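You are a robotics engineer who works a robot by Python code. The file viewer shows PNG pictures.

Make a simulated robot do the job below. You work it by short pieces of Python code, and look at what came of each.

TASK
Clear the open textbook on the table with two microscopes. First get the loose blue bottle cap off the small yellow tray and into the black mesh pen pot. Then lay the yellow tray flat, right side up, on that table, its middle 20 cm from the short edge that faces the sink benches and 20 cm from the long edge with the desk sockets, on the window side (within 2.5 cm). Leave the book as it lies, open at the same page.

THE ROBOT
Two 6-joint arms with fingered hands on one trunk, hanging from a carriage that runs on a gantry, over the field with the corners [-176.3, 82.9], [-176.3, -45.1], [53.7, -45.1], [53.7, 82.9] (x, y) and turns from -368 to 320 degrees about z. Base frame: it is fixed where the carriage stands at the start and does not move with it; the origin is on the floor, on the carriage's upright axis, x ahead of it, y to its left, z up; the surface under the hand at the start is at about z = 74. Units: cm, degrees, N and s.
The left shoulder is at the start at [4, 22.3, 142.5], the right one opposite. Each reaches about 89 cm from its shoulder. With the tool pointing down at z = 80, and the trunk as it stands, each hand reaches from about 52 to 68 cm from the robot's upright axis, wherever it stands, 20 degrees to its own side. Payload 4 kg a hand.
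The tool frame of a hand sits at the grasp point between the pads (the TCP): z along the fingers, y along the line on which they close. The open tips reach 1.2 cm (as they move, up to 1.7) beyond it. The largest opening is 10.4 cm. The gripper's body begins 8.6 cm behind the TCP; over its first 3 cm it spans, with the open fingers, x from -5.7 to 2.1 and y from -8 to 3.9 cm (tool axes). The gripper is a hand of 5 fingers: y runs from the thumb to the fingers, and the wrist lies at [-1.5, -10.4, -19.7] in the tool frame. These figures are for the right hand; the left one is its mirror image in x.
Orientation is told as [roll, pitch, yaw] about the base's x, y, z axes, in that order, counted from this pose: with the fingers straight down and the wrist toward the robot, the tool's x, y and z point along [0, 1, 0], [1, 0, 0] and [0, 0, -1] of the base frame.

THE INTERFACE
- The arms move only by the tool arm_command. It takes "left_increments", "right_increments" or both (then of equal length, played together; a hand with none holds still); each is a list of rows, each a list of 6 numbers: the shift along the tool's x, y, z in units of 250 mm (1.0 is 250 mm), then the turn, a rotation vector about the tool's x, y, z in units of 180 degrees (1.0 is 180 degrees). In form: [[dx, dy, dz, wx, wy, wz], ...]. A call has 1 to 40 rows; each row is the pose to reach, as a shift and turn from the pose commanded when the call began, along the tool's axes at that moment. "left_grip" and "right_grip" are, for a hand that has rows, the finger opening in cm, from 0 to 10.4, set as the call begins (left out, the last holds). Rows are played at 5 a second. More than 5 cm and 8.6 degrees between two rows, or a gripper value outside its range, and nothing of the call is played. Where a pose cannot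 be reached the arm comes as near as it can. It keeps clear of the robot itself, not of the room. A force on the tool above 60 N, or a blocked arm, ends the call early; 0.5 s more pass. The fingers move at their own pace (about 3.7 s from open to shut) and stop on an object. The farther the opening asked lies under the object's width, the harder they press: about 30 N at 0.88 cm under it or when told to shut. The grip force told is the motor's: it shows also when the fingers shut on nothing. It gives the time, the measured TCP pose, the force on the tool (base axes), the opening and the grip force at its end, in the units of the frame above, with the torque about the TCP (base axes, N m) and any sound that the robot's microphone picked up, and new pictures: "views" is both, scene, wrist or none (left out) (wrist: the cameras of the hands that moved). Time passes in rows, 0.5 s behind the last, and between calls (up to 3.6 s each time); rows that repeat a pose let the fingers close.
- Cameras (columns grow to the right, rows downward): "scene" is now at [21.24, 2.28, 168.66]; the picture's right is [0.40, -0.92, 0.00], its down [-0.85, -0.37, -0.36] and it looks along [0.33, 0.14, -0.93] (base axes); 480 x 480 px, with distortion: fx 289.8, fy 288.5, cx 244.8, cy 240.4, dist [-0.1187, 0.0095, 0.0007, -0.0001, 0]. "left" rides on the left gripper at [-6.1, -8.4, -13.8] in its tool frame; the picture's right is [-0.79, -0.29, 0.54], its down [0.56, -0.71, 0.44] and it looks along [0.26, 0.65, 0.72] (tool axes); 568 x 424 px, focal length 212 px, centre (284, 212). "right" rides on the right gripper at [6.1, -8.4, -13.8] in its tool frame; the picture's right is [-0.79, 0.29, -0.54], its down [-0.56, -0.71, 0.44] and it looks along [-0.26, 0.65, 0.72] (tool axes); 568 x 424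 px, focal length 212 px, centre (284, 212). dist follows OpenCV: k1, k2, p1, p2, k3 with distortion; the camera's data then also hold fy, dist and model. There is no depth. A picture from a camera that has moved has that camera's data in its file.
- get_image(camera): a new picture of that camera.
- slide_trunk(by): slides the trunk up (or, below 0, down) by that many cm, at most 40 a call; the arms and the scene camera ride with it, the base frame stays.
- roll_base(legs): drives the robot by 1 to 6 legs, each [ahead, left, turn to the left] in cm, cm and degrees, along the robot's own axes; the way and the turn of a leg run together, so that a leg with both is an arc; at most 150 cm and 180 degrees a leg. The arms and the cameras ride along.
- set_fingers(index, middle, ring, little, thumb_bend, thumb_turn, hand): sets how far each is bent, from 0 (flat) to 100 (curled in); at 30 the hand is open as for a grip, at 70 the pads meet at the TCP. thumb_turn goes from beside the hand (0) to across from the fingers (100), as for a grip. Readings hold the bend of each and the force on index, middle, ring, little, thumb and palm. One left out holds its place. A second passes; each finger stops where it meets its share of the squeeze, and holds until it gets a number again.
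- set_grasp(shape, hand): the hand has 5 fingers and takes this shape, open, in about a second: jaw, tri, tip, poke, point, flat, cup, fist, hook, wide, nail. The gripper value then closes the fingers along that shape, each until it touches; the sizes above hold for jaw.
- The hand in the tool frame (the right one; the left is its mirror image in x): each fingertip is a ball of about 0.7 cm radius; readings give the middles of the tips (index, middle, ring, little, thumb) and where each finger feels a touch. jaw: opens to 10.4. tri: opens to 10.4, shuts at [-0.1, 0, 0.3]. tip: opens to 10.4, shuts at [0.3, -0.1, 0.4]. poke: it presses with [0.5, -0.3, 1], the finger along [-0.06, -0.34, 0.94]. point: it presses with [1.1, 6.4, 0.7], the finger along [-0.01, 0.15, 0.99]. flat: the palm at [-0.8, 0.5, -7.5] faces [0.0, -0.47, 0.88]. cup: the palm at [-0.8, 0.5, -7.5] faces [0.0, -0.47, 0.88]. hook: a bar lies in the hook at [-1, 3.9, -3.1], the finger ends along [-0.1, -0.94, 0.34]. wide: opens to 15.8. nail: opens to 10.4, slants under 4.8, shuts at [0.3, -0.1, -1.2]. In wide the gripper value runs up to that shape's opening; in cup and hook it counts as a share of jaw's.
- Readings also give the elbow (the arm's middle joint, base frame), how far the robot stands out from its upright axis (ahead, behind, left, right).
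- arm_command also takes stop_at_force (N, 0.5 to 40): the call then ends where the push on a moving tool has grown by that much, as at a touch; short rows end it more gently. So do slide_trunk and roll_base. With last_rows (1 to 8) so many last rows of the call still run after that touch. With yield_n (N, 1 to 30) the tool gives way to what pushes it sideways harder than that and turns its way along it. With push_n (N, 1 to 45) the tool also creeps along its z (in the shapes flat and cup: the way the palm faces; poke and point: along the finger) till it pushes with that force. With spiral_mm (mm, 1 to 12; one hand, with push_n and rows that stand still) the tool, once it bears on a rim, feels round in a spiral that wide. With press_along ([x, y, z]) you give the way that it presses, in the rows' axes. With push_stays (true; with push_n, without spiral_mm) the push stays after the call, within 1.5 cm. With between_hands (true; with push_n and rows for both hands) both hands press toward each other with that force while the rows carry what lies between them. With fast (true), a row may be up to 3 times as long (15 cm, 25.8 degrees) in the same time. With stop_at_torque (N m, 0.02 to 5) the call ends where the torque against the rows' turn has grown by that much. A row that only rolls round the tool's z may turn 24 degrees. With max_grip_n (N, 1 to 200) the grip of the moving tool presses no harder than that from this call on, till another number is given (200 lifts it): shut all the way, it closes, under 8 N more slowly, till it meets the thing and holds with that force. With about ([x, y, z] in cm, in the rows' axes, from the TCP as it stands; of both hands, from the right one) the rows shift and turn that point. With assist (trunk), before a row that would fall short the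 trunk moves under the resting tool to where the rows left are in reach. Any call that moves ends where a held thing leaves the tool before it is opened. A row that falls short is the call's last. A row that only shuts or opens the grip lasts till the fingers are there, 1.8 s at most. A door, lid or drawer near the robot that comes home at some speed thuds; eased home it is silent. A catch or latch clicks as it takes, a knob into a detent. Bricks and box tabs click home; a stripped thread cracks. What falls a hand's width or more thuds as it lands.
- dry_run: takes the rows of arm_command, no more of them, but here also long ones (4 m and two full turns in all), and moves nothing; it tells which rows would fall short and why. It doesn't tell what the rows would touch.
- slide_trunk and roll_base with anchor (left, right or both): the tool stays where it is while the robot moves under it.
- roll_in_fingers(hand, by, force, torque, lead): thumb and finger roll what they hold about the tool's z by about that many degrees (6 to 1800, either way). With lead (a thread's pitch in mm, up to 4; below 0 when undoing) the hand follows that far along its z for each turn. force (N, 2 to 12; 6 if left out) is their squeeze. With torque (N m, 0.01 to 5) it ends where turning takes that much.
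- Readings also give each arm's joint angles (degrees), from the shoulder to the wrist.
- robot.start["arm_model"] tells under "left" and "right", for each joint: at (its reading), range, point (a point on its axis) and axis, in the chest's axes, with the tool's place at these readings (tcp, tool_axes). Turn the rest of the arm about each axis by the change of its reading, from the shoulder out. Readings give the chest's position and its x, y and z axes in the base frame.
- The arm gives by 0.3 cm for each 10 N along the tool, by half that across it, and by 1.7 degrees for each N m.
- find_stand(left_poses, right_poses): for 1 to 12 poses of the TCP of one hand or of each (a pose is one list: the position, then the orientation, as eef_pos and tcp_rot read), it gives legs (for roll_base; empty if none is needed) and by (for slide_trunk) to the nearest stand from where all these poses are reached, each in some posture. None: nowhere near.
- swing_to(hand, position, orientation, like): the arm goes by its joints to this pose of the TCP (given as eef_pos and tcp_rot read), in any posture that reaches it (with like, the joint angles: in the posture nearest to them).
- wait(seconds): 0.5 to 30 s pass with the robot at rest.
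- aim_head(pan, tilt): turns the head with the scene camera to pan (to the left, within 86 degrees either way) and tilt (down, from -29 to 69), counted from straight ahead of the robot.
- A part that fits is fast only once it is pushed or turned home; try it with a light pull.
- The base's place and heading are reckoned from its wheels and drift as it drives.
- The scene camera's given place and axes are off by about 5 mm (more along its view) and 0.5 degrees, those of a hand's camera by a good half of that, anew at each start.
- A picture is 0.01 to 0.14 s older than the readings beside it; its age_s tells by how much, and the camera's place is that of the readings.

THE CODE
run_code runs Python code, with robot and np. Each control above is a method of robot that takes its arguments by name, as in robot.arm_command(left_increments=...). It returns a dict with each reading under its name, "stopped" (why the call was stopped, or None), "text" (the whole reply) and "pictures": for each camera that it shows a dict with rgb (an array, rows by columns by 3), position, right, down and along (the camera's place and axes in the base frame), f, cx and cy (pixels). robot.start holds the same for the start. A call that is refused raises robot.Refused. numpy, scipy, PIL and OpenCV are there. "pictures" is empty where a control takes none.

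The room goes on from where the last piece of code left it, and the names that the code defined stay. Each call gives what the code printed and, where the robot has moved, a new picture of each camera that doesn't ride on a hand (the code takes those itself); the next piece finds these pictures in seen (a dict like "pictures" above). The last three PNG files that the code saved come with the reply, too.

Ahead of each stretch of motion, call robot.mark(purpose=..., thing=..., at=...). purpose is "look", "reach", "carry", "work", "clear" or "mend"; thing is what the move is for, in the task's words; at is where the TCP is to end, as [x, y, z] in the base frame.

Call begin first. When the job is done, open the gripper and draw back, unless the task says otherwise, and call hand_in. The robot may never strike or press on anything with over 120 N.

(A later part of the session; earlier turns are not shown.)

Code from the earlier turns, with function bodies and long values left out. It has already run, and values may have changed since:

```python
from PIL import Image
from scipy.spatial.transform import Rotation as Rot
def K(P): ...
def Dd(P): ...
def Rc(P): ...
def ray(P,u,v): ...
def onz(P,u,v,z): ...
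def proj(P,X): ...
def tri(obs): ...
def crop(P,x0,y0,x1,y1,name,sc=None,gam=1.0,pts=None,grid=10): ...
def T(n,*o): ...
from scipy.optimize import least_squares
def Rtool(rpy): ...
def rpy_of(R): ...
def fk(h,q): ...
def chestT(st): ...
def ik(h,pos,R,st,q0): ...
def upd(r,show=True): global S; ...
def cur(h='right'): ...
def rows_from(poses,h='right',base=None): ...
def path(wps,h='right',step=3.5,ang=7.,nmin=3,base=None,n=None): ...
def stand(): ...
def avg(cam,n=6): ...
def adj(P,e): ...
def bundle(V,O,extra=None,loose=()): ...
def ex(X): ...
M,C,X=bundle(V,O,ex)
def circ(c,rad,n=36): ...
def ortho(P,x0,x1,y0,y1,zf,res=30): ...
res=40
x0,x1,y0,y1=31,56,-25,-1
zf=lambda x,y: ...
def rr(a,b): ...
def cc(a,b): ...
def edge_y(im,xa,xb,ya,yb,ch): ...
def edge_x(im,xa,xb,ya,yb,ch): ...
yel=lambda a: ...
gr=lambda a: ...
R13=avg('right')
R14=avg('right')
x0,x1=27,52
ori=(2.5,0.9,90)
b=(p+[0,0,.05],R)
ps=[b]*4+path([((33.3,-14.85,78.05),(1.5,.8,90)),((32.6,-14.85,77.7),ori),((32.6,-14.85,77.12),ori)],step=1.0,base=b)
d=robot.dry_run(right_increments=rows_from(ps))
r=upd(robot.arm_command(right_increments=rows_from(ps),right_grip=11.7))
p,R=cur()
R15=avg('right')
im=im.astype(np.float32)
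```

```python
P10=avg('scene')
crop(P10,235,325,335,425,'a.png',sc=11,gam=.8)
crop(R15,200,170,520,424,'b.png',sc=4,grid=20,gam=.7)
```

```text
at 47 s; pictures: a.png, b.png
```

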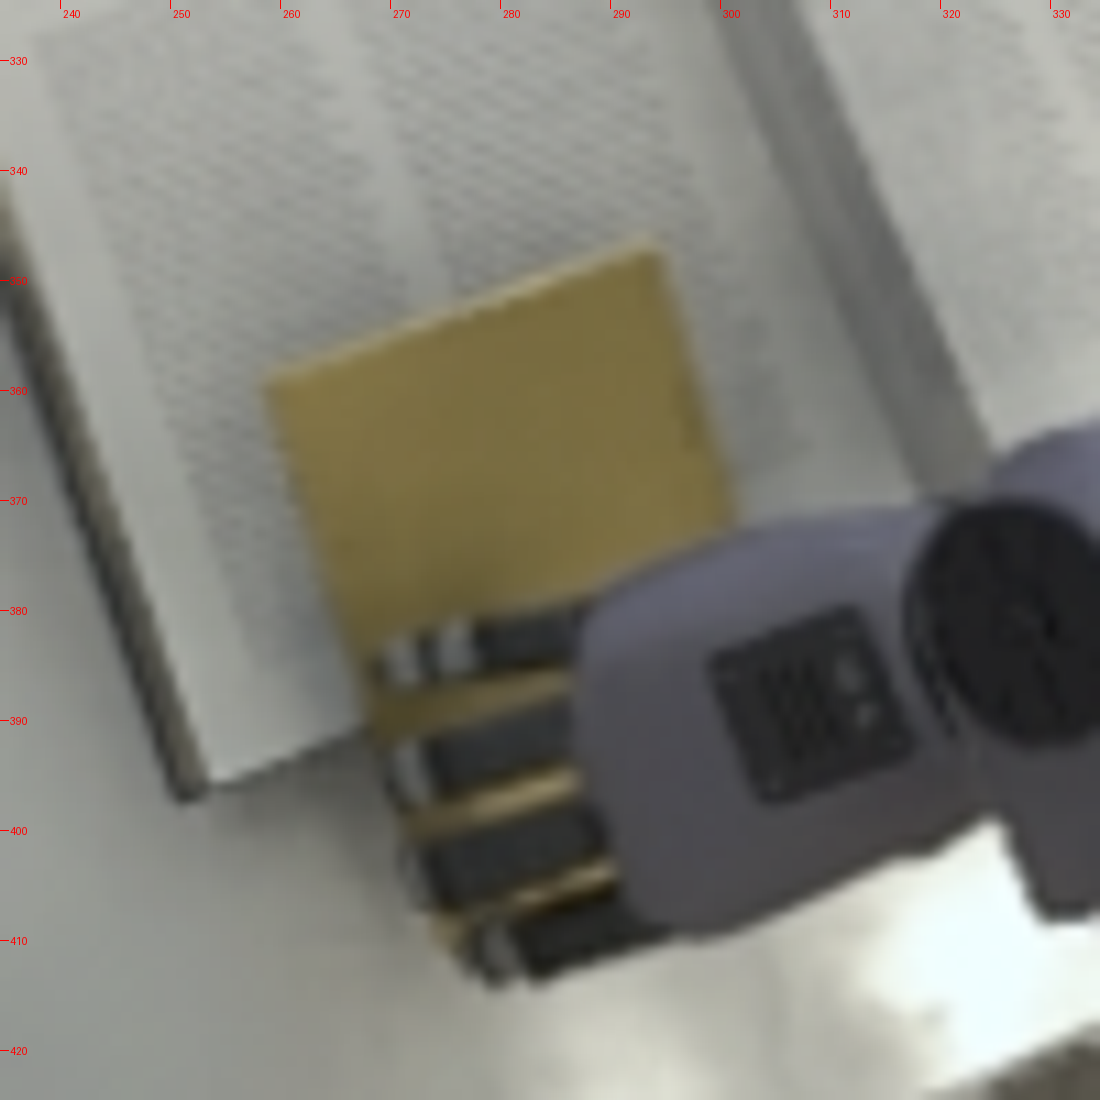

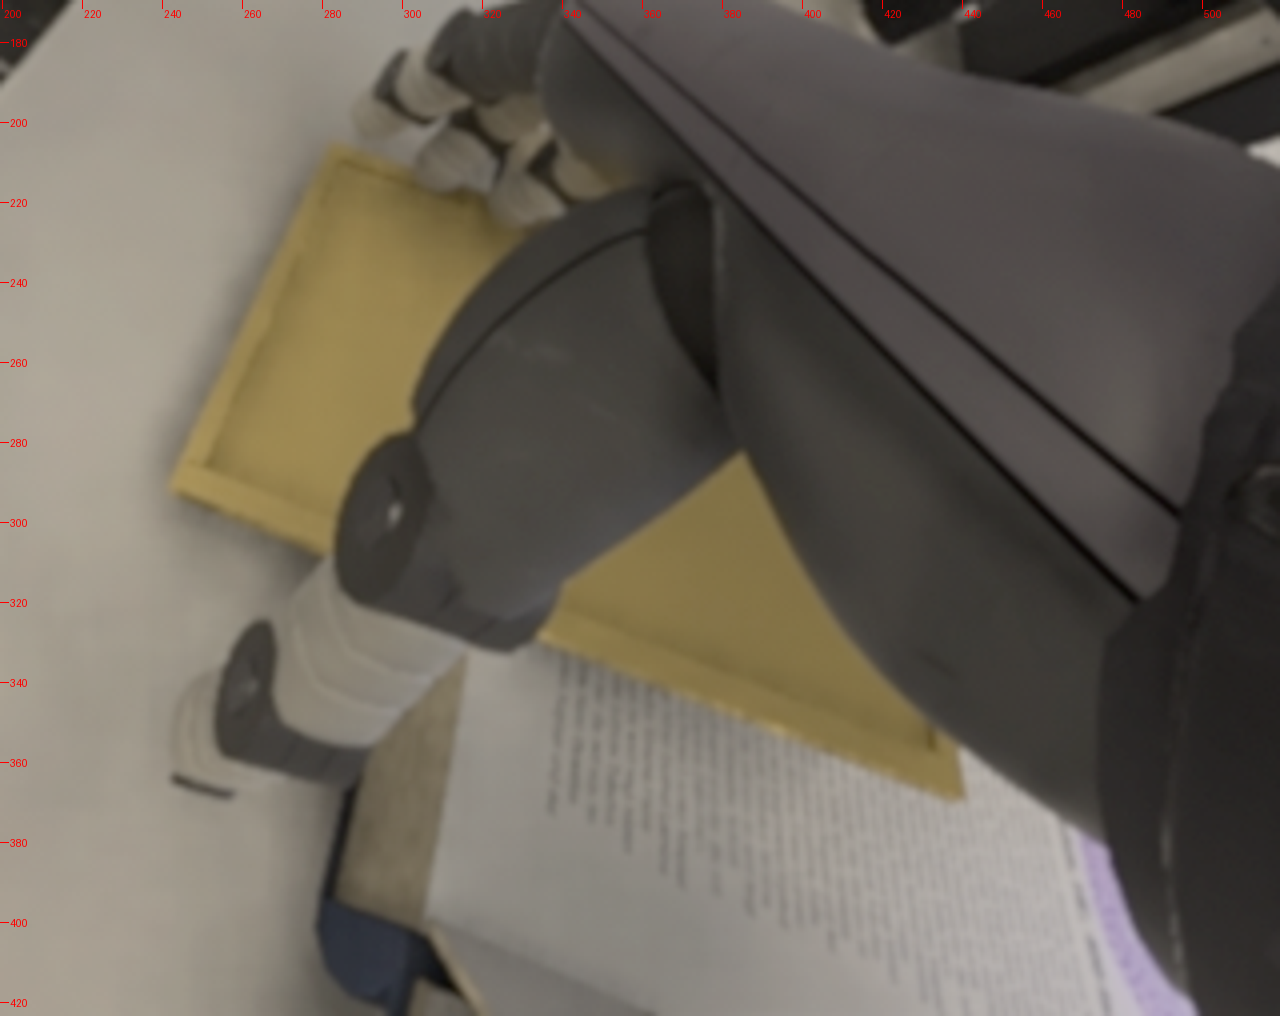

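```python
TL,TW,TH=15.5,10.25,.55
def tray_pts(x):
    Rm=Rot.from_euler('xyz',x[3:6],degrees=True).as_matrix()
    d={}
    for n,(a,b_) in dict(NL=(-1,1),NR=(-1,-1),FL=(1,1),FR=(1,-1)).items():
        d[n]=x[:3]+Rm@[a*TL/2,b_*TW/2,TH];d[n+'b']=x[:3]+Rm@[a*TL/2,b_*TW/2,0]
    return d
def fit_tray(obs,x0_):
    f=lambda x:np.concatenate([proj(Cc,tray_pts(x)[n])[0]-uv for Cc,n,uv in obs])
    s=least_squares(f,np.array(x0_,float));print('tray',s.x,'res',s.fun.round(1));return s.x
cr,cs=adj(R15,M['r']),adj(P10,M['s'])
tx=fit_tray([(cr,'NL',(282.5,205)),(cr,'NRb',(241.3,292.5)),(cr,'FRb',(441,369.7)),(cs,'FL',(258,359)),(cs,'FR',(294.5,346))],[38,-13,77,0,-20,0])
print(tray_pts(tx))
print('ring touch',p+R@[-3.63,7.1,.15])
print('gutter corner',onz(cr,306,399,76.9),'book NL',onz(cs,253.3,396,76.3), 'cover',onz(cr,281,385,74.3))
```

```text
tray [ 38.07 -13.    77.34  -5.29 -22.01  -0.2 ] res [-0.6 -0.   0.9 -0.1 -0.1  0.2  0.7  0.3  0.   0.8]
{'NL': array([30.87, -7.82, 74.51]), 'NLb': array([31.08, -7.87, 74.  ]), 'NR': array([ 30.48, -18.02,  75.39]), 'NRb': array([ 30.69, -18.08,  74.88]), 'FL': array([45.24, -7.87, 80.32]), 'FLb': array([45.45, -7.92, 79.81]), 'FR': array([ 44.85, -18.07,  81.19]), 'FRb': array([ 45.06, -18.13,  80.69])}
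ring touch [35.92 -7.77 76.64]
gutter corner [ 36.78 -22.59  76.9 ] book NL [36.79 -3.31 76.3 ] cover [ 36.32 -22.32  74.3 ]
at 47 s; pictures: none, as the robot has not moved
```

```python
robot.mark(purpose='mend',thing='yellow tray (let it settle back on the page)',at=[32.5,-14.85,78.2])
p,R=cur()
b=(np.array([32.5,-14.85,77.0]),R)
ps=[(b[0]+[0,0,z],R) for z in (.15,.3,.42,.54,.66,.8,1.0,1.25)]
r=upd(robot.arm_command(right_increments=rows_from(ps,base=b)))
p,R=cur();print(p+np.array(r['right_fingertips'])@R.T)
R16=avg('right');P11=avg('scene')
crop(P11,235,325,335,425,'a.png',sc=11,gam=.8)
crop(R16,200,170,520,424,'b.png',sc=4,grid=20,gam=.7)
```

```text
stopped None
time 48.5
right_eef_pos [32.23, -14.93, 77.96]
right_tcp_rot [2.9, 1.3, 90.1]
right_force [-0.4, 0.3, 0.7]
right_wrist_torque [-0.01, 0.04, 0.01]
right_width 11.68
right_finger_force 0.1
right_finger forces [0.1, 0.0, 0.1, 0.0, 0.1, 0.0]
right_fingertips [[1.17, 6.48, -0.12], [-0.99, 6.58, 0.03], [-3.19, 6.53, -0.32], [-5.61, 6.13, -2.16], [-0.05, -6.57, -0.23]]
right_joint angles [-39.5, -7.1, 0.0, 122.7, 29.8, -89.1, -95.7]
right_elbow [5.26, -17.99, 108.11]
robot x, y, heading [20.7, -0.23, -0.5]
chest position [20.73, -0.03, 136.53]
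* right joints allow a turn about the tool's z of [30.0, -10.0]
[[ 31.06  -8.45  77.99]
 [ 33.21  -8.35  77.73]
 [ 35.42  -8.39  77.97]
 [ 37.93  -8.75  79.69]
 [ 32.3  -21.49  78.34]]
at 48 s; pictures: scene, a.png, b.png
```

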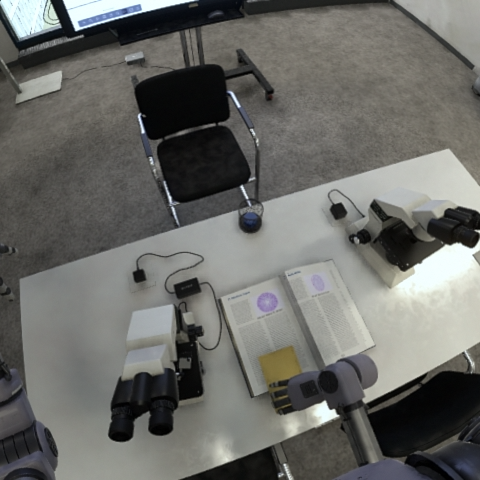

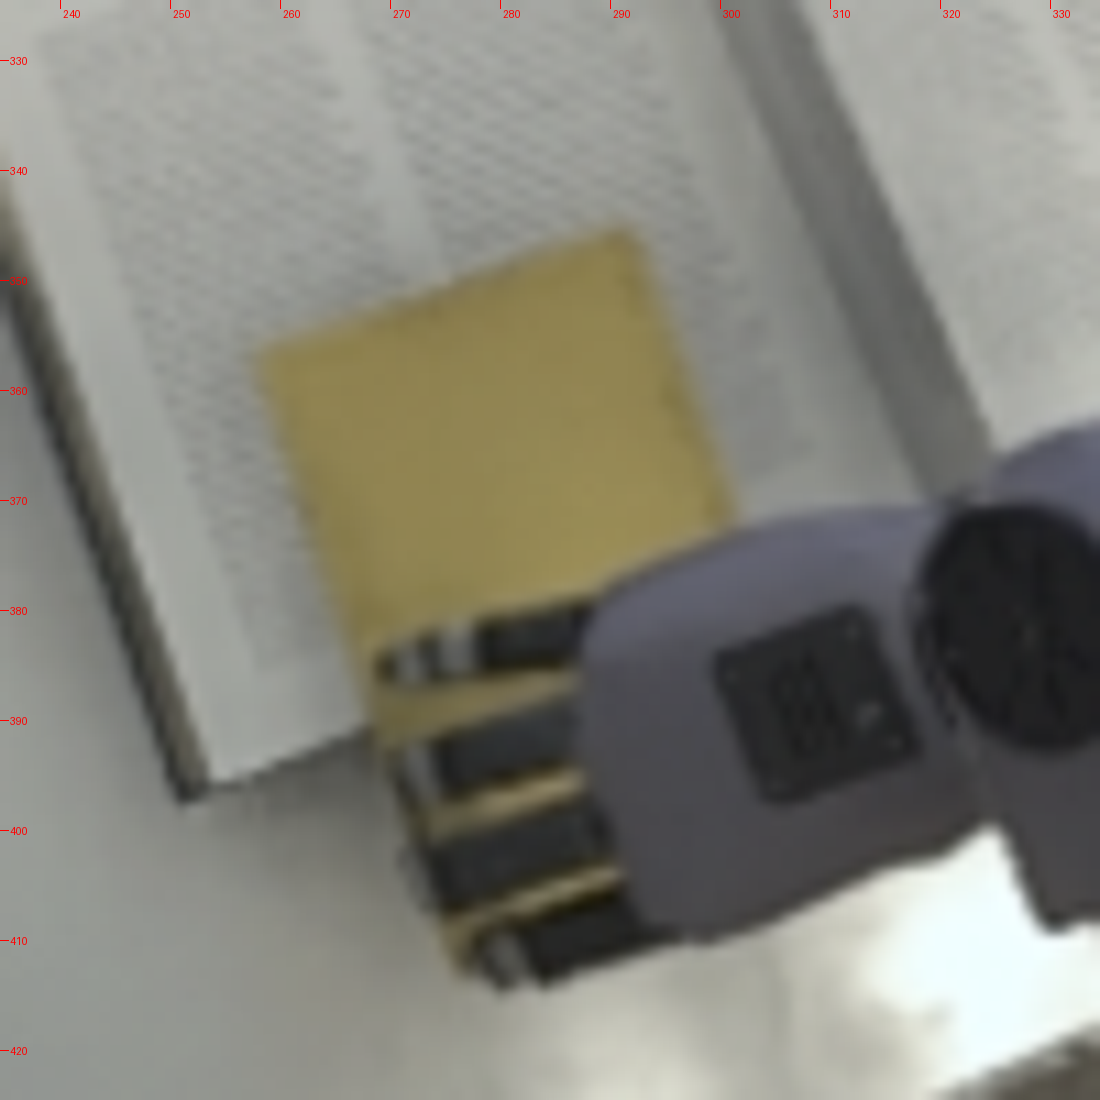

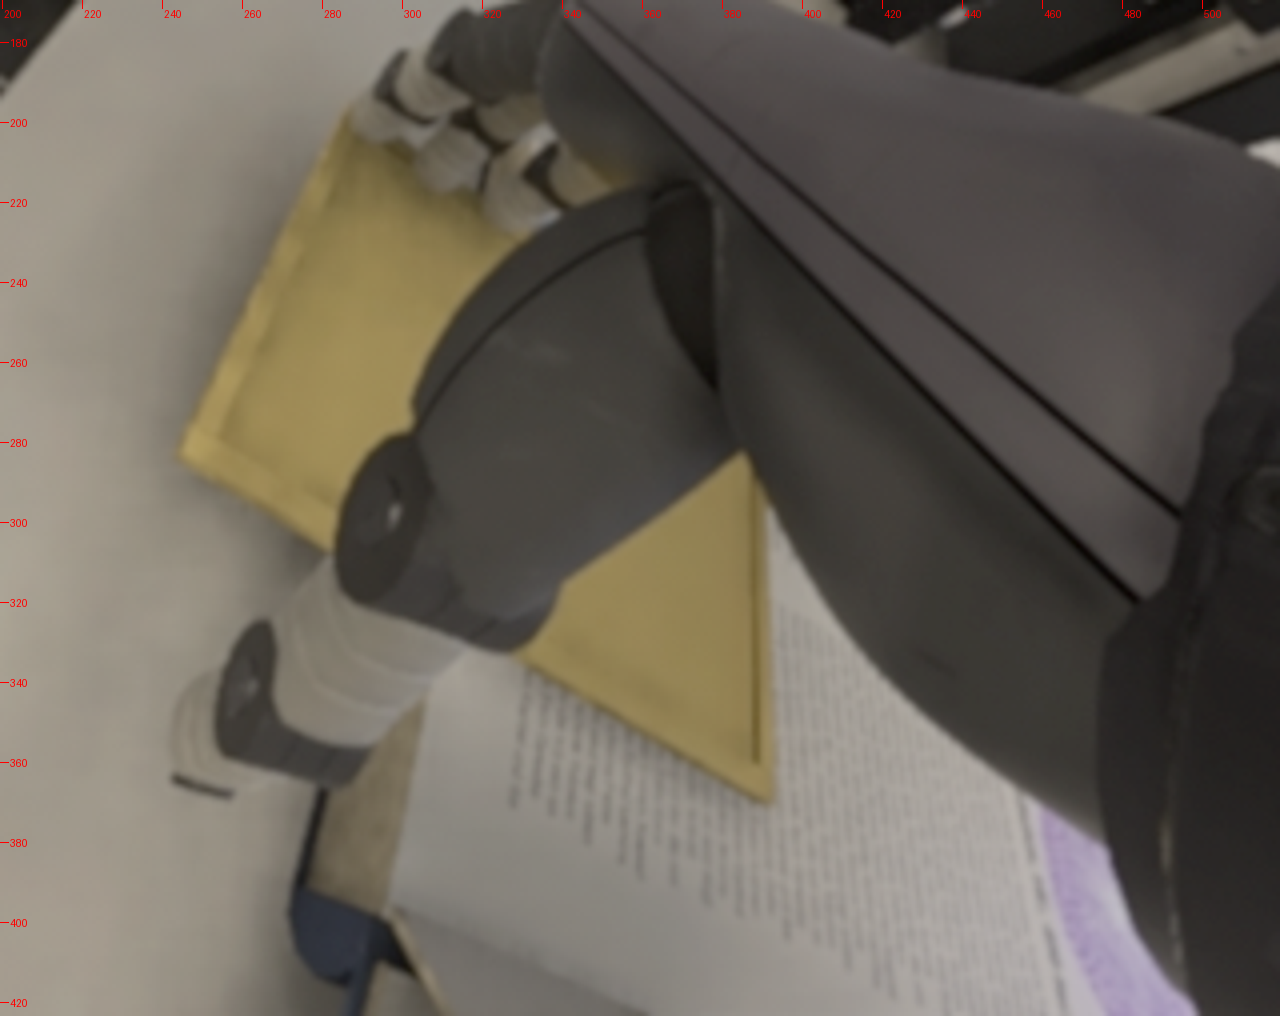

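```python
cr,cs=adj(R16,M['r']),adj(P11,M['s'])
tx=fit_tray([(cr,'NRb',(243.3,283.5)),(cr,'FRb',(391.5,371)),(cr,'NL',(287,194.5)),(cs,'FL',(257,356.5)),(cs,'FR',(292.3,344.3)),(cs,'NL',(275.8,413.5))],[38,-13,77,0,0,0])
print(tray_pts(tx));print('gutter corner',onz(cr,296,396,76.9))
robot.mark(purpose='reach',thing='yellow tray (overhanging end)',at=[32.55,tx[1],77.05])
ori=(2.5,0.9,90)
p,R=cur()
ps=path([((32.3,-14.8,78.35),ori),((32.55,tx[1],78.3),ori)],step=1.0)
d=robot.dry_run(right_increments=rows_from(ps));print(d['text'])
assert 'every row' in d['text']
r=upd(robot.arm_command(right_increments=rows_from(ps)))
p,R=cur();print(p+np.array(r['right_fingertips'])@R.T)
R17=avg('right');P12=avg('scene')
crop(P12,235,325,335,425,'a.png',sc=11,gam=.8,pts=proj(adj(P12,M['s']),list(tray_pts(tx).values())))
crop(R17,200,170,520,424,'b.png',sc=4,grid=20,gam=.7,pts=proj(adj(R17,M['r']),list(tray_pts(tx).values())))
```

```text
tray [ 38.21 -12.97  76.68  -3.33  -0.6   -2.07] res [-0.1 -0.2  0.  -0.4  0.3  0.4  1.  -0.  -0.1  0.3  0.7 -0.5]
{'NL': array([30.65, -7.54, 76.85]), 'NLb': array([30.65, -7.57, 76.3 ]), 'NR': array([ 30.27, -17.77,  77.44]), 'NRb': array([ 30.28, -17.8 ,  76.89]), 'FL': array([46.14, -8.1 , 77.01]), 'FLb': array([46.14, -8.13, 76.46]), 'FR': array([ 45.76, -18.33,  77.6 ]), 'FRb': array([ 45.77, -18.36,  77.05])}
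gutter corner [ 36.77 -22.63  76.9 ]
right hand would fall short: row 3, 4, 5 (row 3: the arm would meet the robot's body; short by 0.3 cm and 0.0 degrees; another posture of the arm reaches the last pose; with assist the robot looks for a place from which the rows are in reach)
right fingertips at the last pose, as now bent (base frame): [[31.4, -6.5, 78.5], [33.6, -6.4, 78.3], [35.8, -6.5, 78.5], [38.3, -6.9, 80.3], [32.6, -19.6, 78.7]]
Traceback (most recent call last):
  File "code32", line 10, in <module>
    assert 'every row' in d['text']
           ^^^^^^^^^^^^^^^^^^^^^^^^
AssertionError
at 48 s; pictures: scene
```

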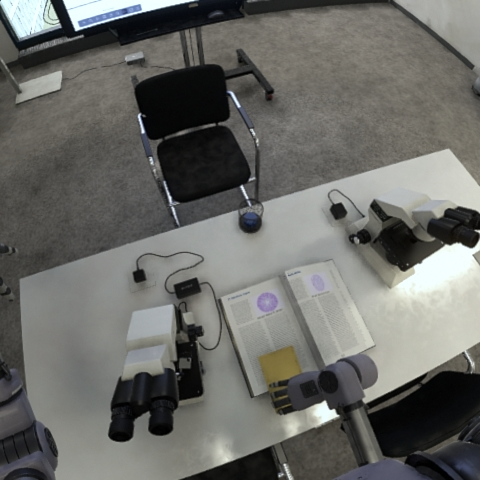

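```python
ori=(2.5,1.0,88.5)
ps=path([((32.5,-15.1,78.55),ori)],step=1.0,n=2)
d=robot.dry_run(right_increments=rows_from(ps));print(d['text'])
assert 'every row' in d['text']
r=upd(robot.arm_command(right_increments=rows_from(ps)),False)
r=upd(robot.roll_base(legs=[[0,2.4,0]]))
p,R=cur();print(p+np.array(r['right_fingertips'])@R.T)
R17=avg('right');P12=avg('scene')
crop(P12,235,325,335,425,'a.png',sc=11,gam=.8,pts=proj(adj(P12,M['s']),list(tray_pts(tx).values())))
crop(R17,200,170,520,424,'b.png',sc=4,grid=20,gam=.7,pts=proj(adj(R17,M['r']),list(tray_pts(tx).values())))
```

```text
every row is in reach
right fingertips at the last pose, as now bent (base frame): [[31.5, -8.6, 78.7], [33.7, -8.6, 78.5], [35.9, -8.7, 78.7], [38.4, -9.1, 80.5], [32.4, -21.7, 79.0]]
stopped None
time 50.6
right_eef_pos [32.57, -12.73, 78.69]
right_tcp_rot [2.3, 1.0, 88.9]
right_force [-0.4, 0.0, -0.7]
right_wrist_torque [0.02, 0.01, 0.0]
right_width 11.68
right_finger_force 0.0
right_finger forces [0.0, 0.1, 0.1, 0.1, 0.0, 0.1]
right_fingertips [[1.17, 6.48, -0.12], [-0.99, 6.58, 0.03], [-3.19, 6.53, -0.32], [-5.61, 6.13, -2.16], [-0.05, -6.57, -0.23]]
right_joint angles [-40.0, -6.4, 0.0, 124.2, 30.9, -88.5, -94.2]
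right_elbow [5.08, -16.07, 108.23]
robot x, y, heading [20.84, 2.59, -0.3]
chest position [20.77, 2.37, 136.55]
[[ 31.53  -6.23  78.74]
 [ 33.68  -6.17  78.51]
 [ 35.9   -6.26  78.77]
 [ 38.38  -6.68  80.52]
 [ 32.5  -19.29  79.03]]
at 51 s; pictures: scene, a.png, b.png
```

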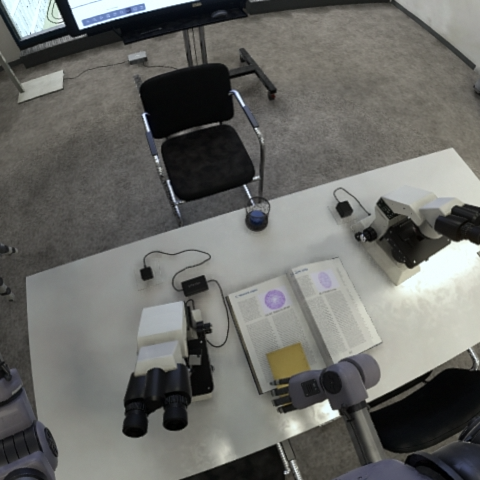

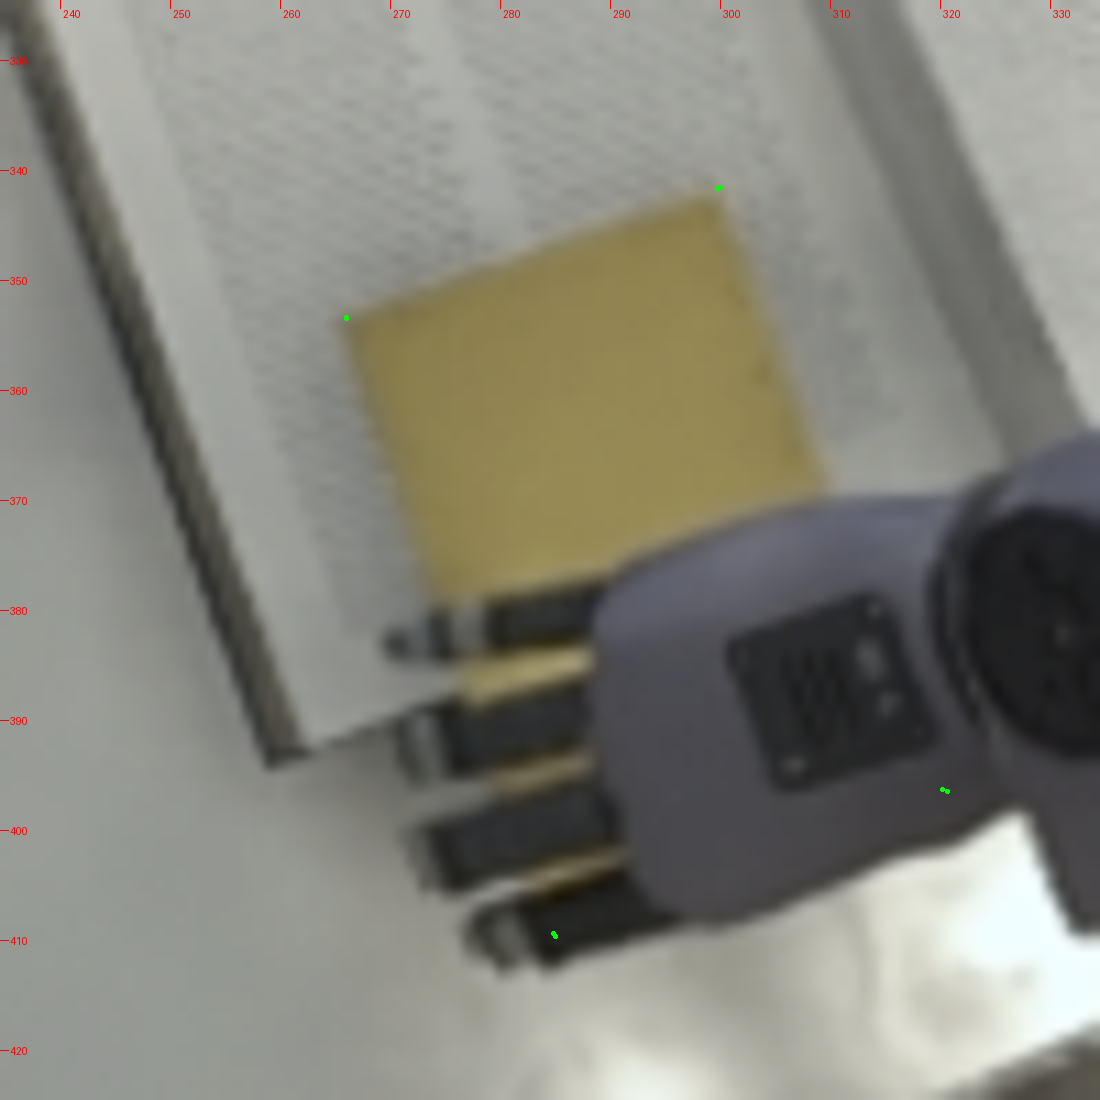

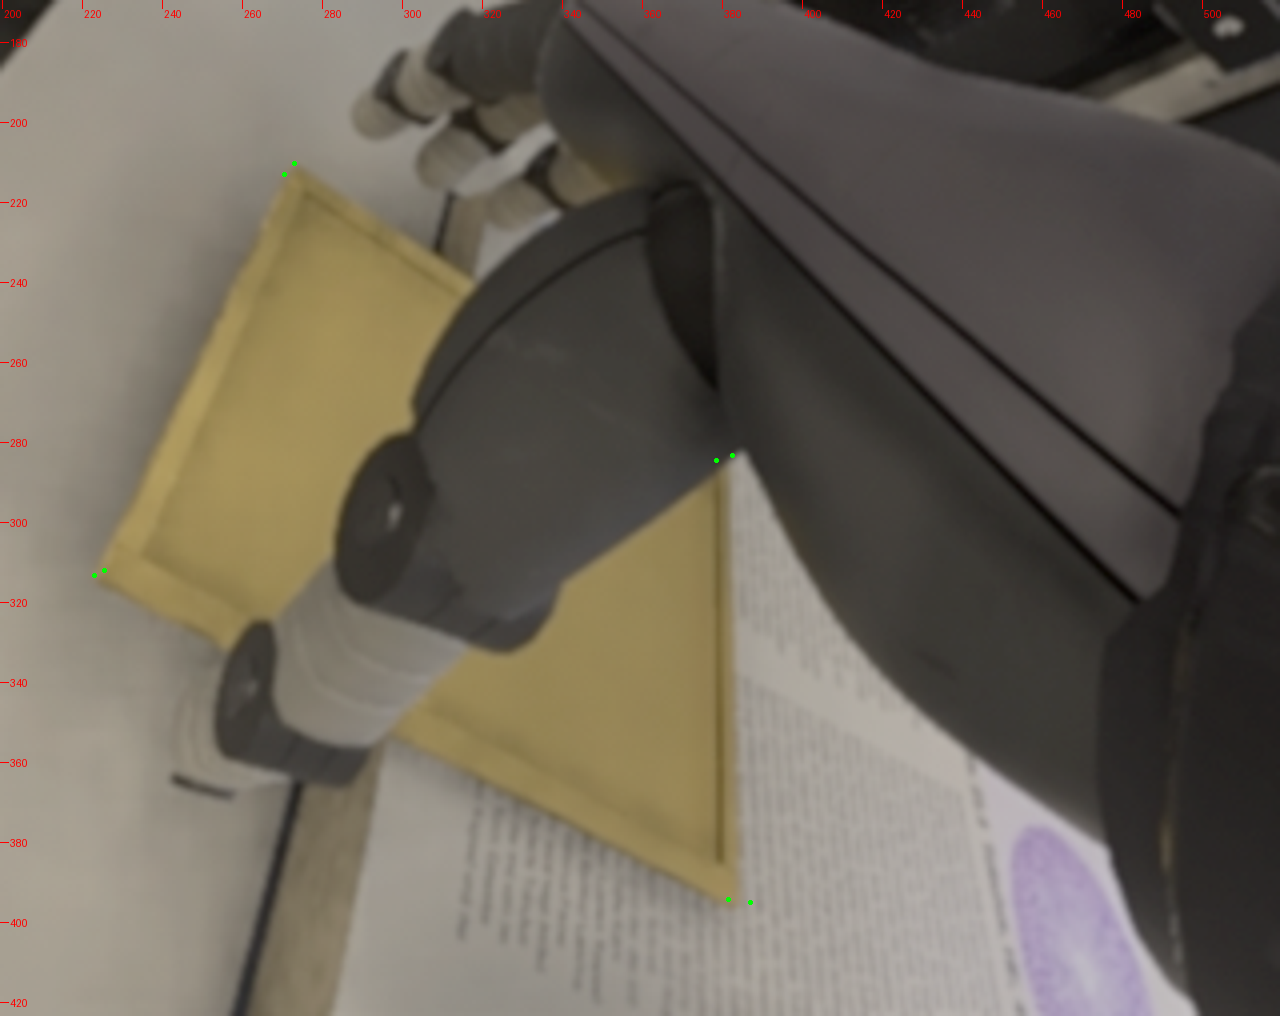

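```python
ori=(2.5,1.15,88.2)
ps=path([((32.45,-12.76,77.05),ori)],step=.8)
d=robot.dry_run(right_increments=rows_from(ps));print(d['text'])
assert 'every row' in d['text']
r=upd(robot.arm_command(right_increments=rows_from(ps),stop_at_force=3))
p,R=cur();print(p+np.array(r['right_fingertips'])@R.T)
R18=avg('right')
crop(R18,200,170,520,424,'b.png',sc=4,grid=20,gam=.7,pts=proj(adj(R18,M['r']),list(tray_pts(tx).values())))
```

```text
every row is in reach
right fingertips at the last pose, as now bent (base frame): [[31.5, -6.2, 77.1], [33.7, -6.1, 76.9], [35.9, -6.3, 77.1], [38.4, -6.8, 78.9], [32.3, -19.3, 77.4]]
stopped None
time 52.0
right_eef_pos [32.39, -12.7, 77.15]
right_tcp_rot [2.3, 1.0, 88.2]
right_force [-0.1, 1.4, 0.0]
right_wrist_torque [0.0, 0.0, 0.02]
right_width 11.68
right_finger_force 0.0
right_finger forces [0.1, 0.1, 0.0, 0.0, 0.1, 0.0]
right_fingertips [[1.17, 6.48, -0.12], [-0.99, 6.58, 0.03], [-3.19, 6.53, -0.32], [-5.61, 6.13, -2.16], [-0.05, -6.57, -0.23]]
right_joint angles [-39.5, -5.7, 0.0, 121.0, 31.5, -85.6, -94.8]
right_elbow [5.23, -16.47, 108.44]
robot x, y, heading [20.84, 2.61, -0.3]
chest position [20.77, 2.39, 136.55]
* right joints allow a turn about the tool's z of [30.0, -20.0]
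[[ 31.43  -6.18  77.2 ]
 [ 33.58  -6.16  76.97]
 [ 35.79  -6.27  77.23]
 [ 38.27  -6.72  78.98]
 [ 32.24 -19.26  77.49]]
at 52 s; pictures: scene, b.png
```

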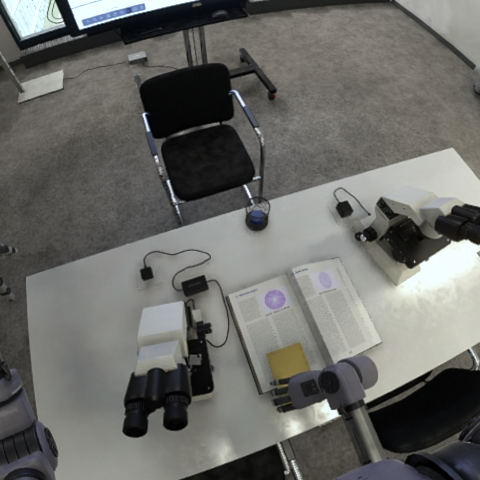

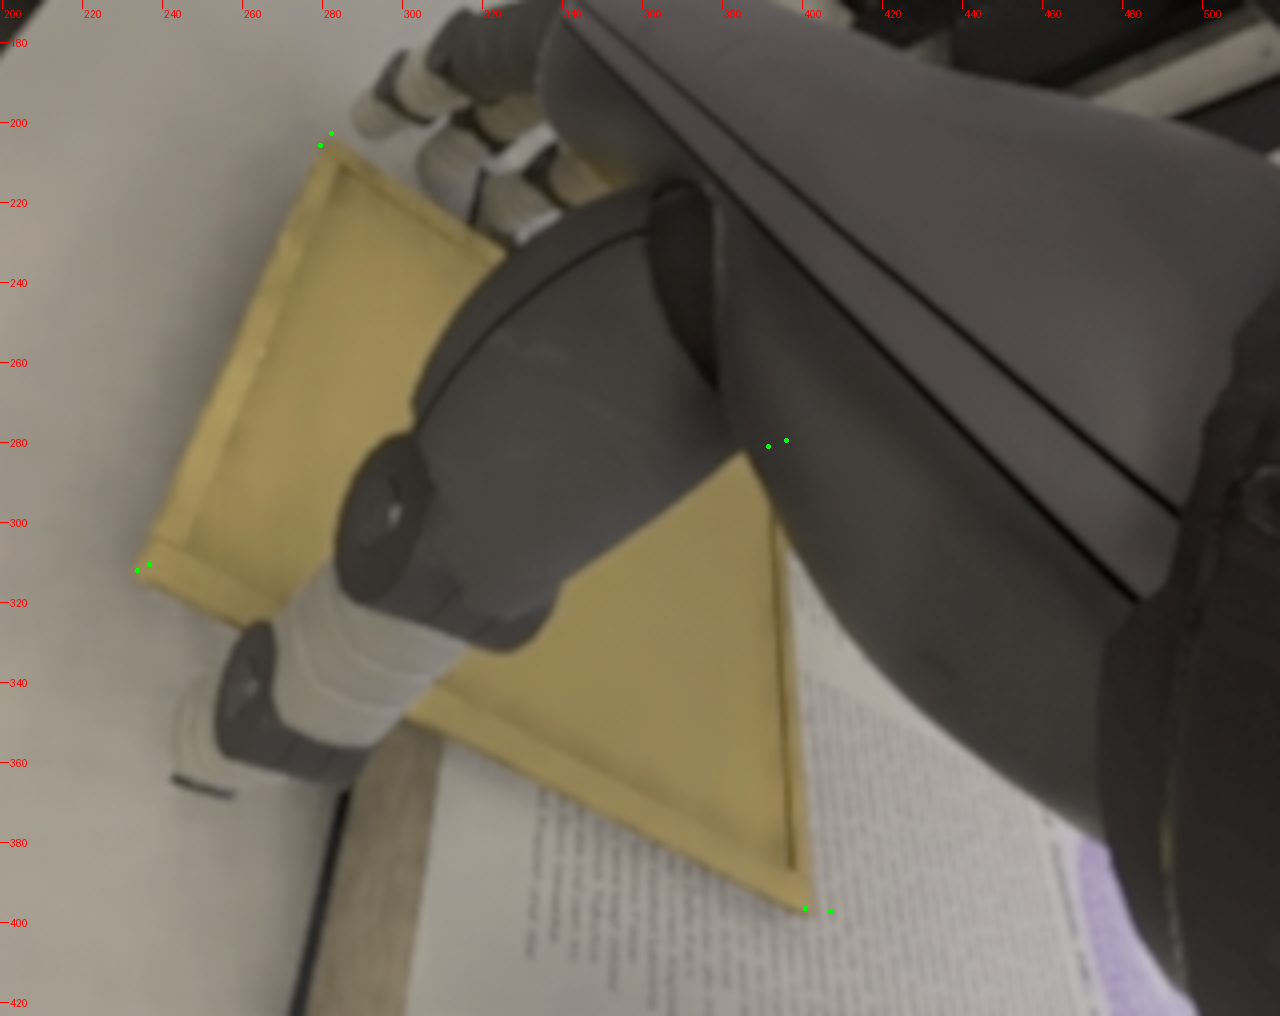

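```python
r=upd(robot.arm_command(right_increments=[[0,0,.08/25,0,0,0]]*6,right_grip=9.0,max_grip_n=10))
p,R=cur();print(p+np.array(r['right_fingertips'])@R.T)
R19=avg('right')
crop(R19,200,170,520,424,'b.png',sc=4,grid=20,gam=.7,pts=proj(adj(R19,M['r']),list(tray_pts(tx).values())))
```

```text
stopped stopped in row 2 (right hand): the held thing left the tool; the commanded pose is now the measured one
time 53.3
right_eef_pos [32.43, -12.72, 77.02]
right_tcp_rot [2.3, 1.0, 88.3]
right_force [0.4, -0.3, 0.4]
right_wrist_torque [0.02, 0.05, 0.04]
right_width 10.49
right_finger_force 10.1
right_finger forces [8.1, 3.8, 0.7, 0.0, 13.0, 0.0]
right_fingertips [[1.06, 5.2, 0.51], [-0.99, 5.26, 0.41], [-3.03, 5.34, 0.07], [-5.33, 4.57, -1.46], [0.02, -6.27, -0.11]]
right_joint angles [-39.5, -5.7, 0.0, 120.8, 31.6, -85.5, -94.9]
right_elbow [5.43, -16.24, 108.22]
robot x, y, heading [20.84, 2.6, -0.3]
chest position [20.77, 2.39, 136.55]
* right_touch [[1.03, 4.61, 0.53], [-0.98, 4.69, 0.4], [-3.18, 4.76, -0.03], None, [-0.04, -5.87, -0.08]]
* right joints allow a turn about the tool's z of [30.0, -20.0]
* stopped in row 2 (right hand) the held thing left the tool; the commanded pose is now the measured one
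[[ 31.5   -7.5   76.46]
 [ 33.56  -7.5   76.48]
 [ 35.61  -7.48  76.74]
 [ 37.95  -8.29  78.18]
 [ 32.23 -18.98  77.24]]
at 53 s; pictures: scene, b.png
```

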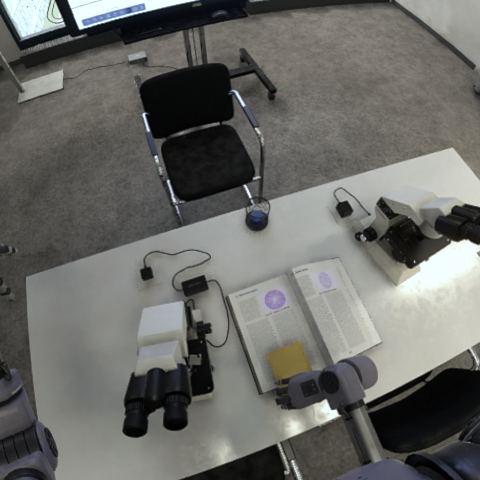

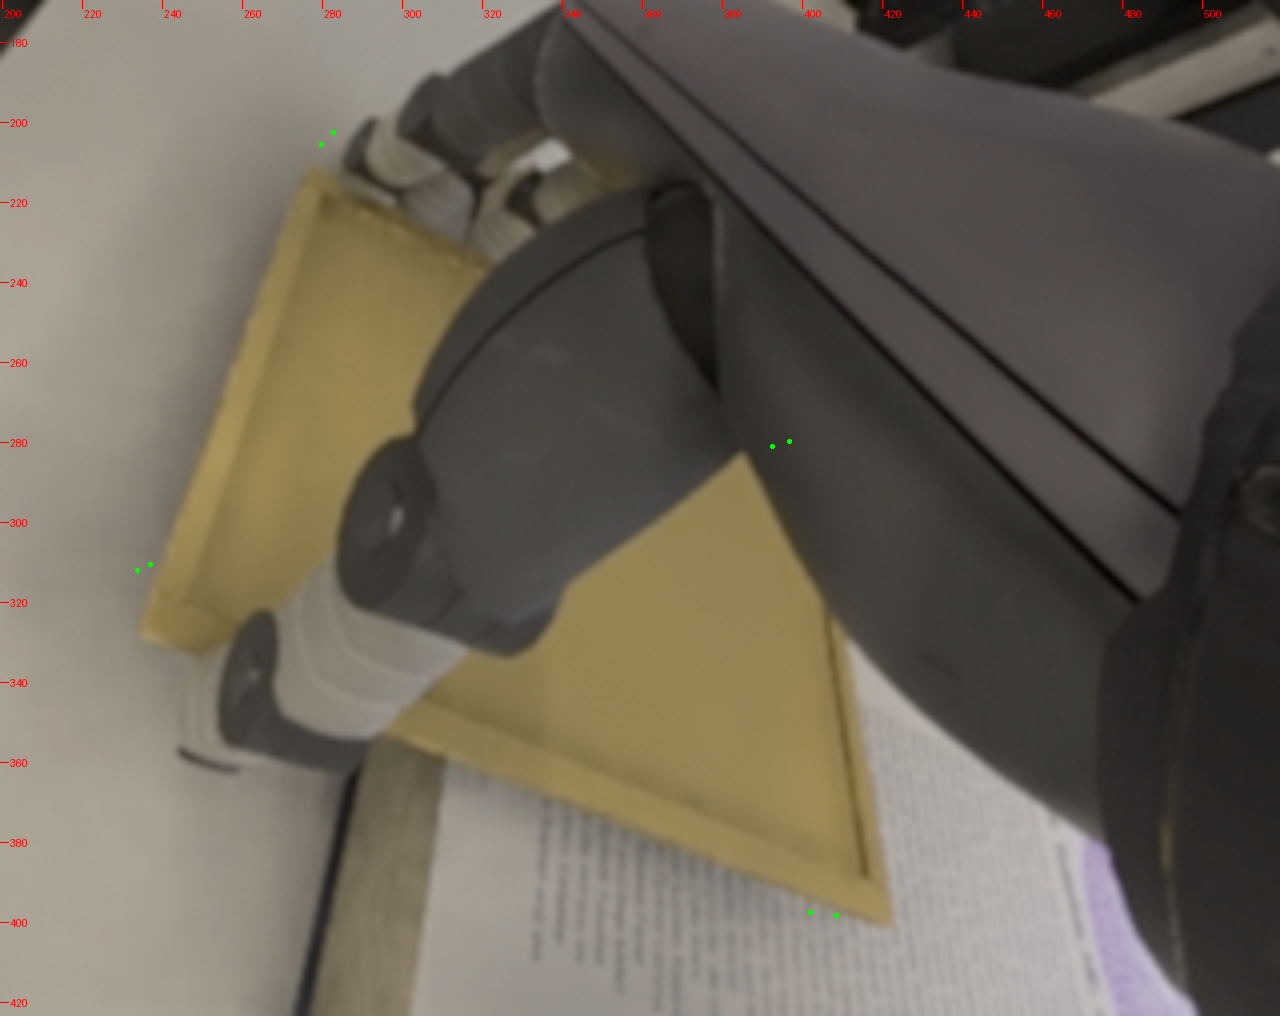

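```python
robot.mark(purpose='carry',thing='yellow tray',at=[75.2,-93,75])
p,R=cur();ori=rpy_of(R)
ps=path([((32.5,-12.85,78.5),ori),((34,-14.2,84),ori)],step=1.3)
d=robot.dry_run(right_increments=rows_from(ps));print(d['text'])
assert 'every row' in d['text']
r=upd(robot.arm_command(right_increments=rows_from(ps)))
R20=avg('right');P13=avg('scene')
crop(R20,200,170,520,424,'b.png',sc=4,grid=20,gam=.7)
crop(P13,245,325,345,435,'a.png',sc=10,gam=.8)
```

```text
every row is in reach
right fingertips at the last pose, as now bent (base frame): [[33.2, -9.1, 83.4], [35.2, -9.0, 83.4], [37.3, -8.9, 83.6], [39.5, -9.7, 85.1], [33.8, -20.5, 84.2]]
stopped None
time 55.4
right_eef_pos [33.97, -14.08, 83.97]
right_tcp_rot [2.3, 1.0, 88.2]
right_force [-0.4, 0.4, 0.6]
right_wrist_torque [0.0, 0.07, 0.01]
right_width 10.17
right_finger_force 10.6
right_finger forces [5.3, 5.2, 2.1, 0.1, 12.4, 0.0]
right_fingertips [[1.07, 5.1, 0.38], [-0.99, 5.26, 0.41], [-3.03, 5.25, 0.1], [-5.21, 4.11, -1.23], [0.03, -6.19, -0.01]]
right_joint angles [-40.0, -2.8, 0.0, 134.1, 33.9, -95.4, -86.5]
right_elbow [4.95, -18.16, 108.18]
robot x, y, heading [20.84, 2.61, -0.3]
chest position [20.77, 2.4, 136.55]
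* right_touch [[0.99, 4.67, 0.2], [-0.97, 4.73, 0.42], [-3.13, 4.77, 0.15], None, [0.06, -5.64, -0.14]]
* right joints allow a turn about the tool's z of [30.0, -20.0]
at 55 s; pictures: scene, b.png, a.png
```

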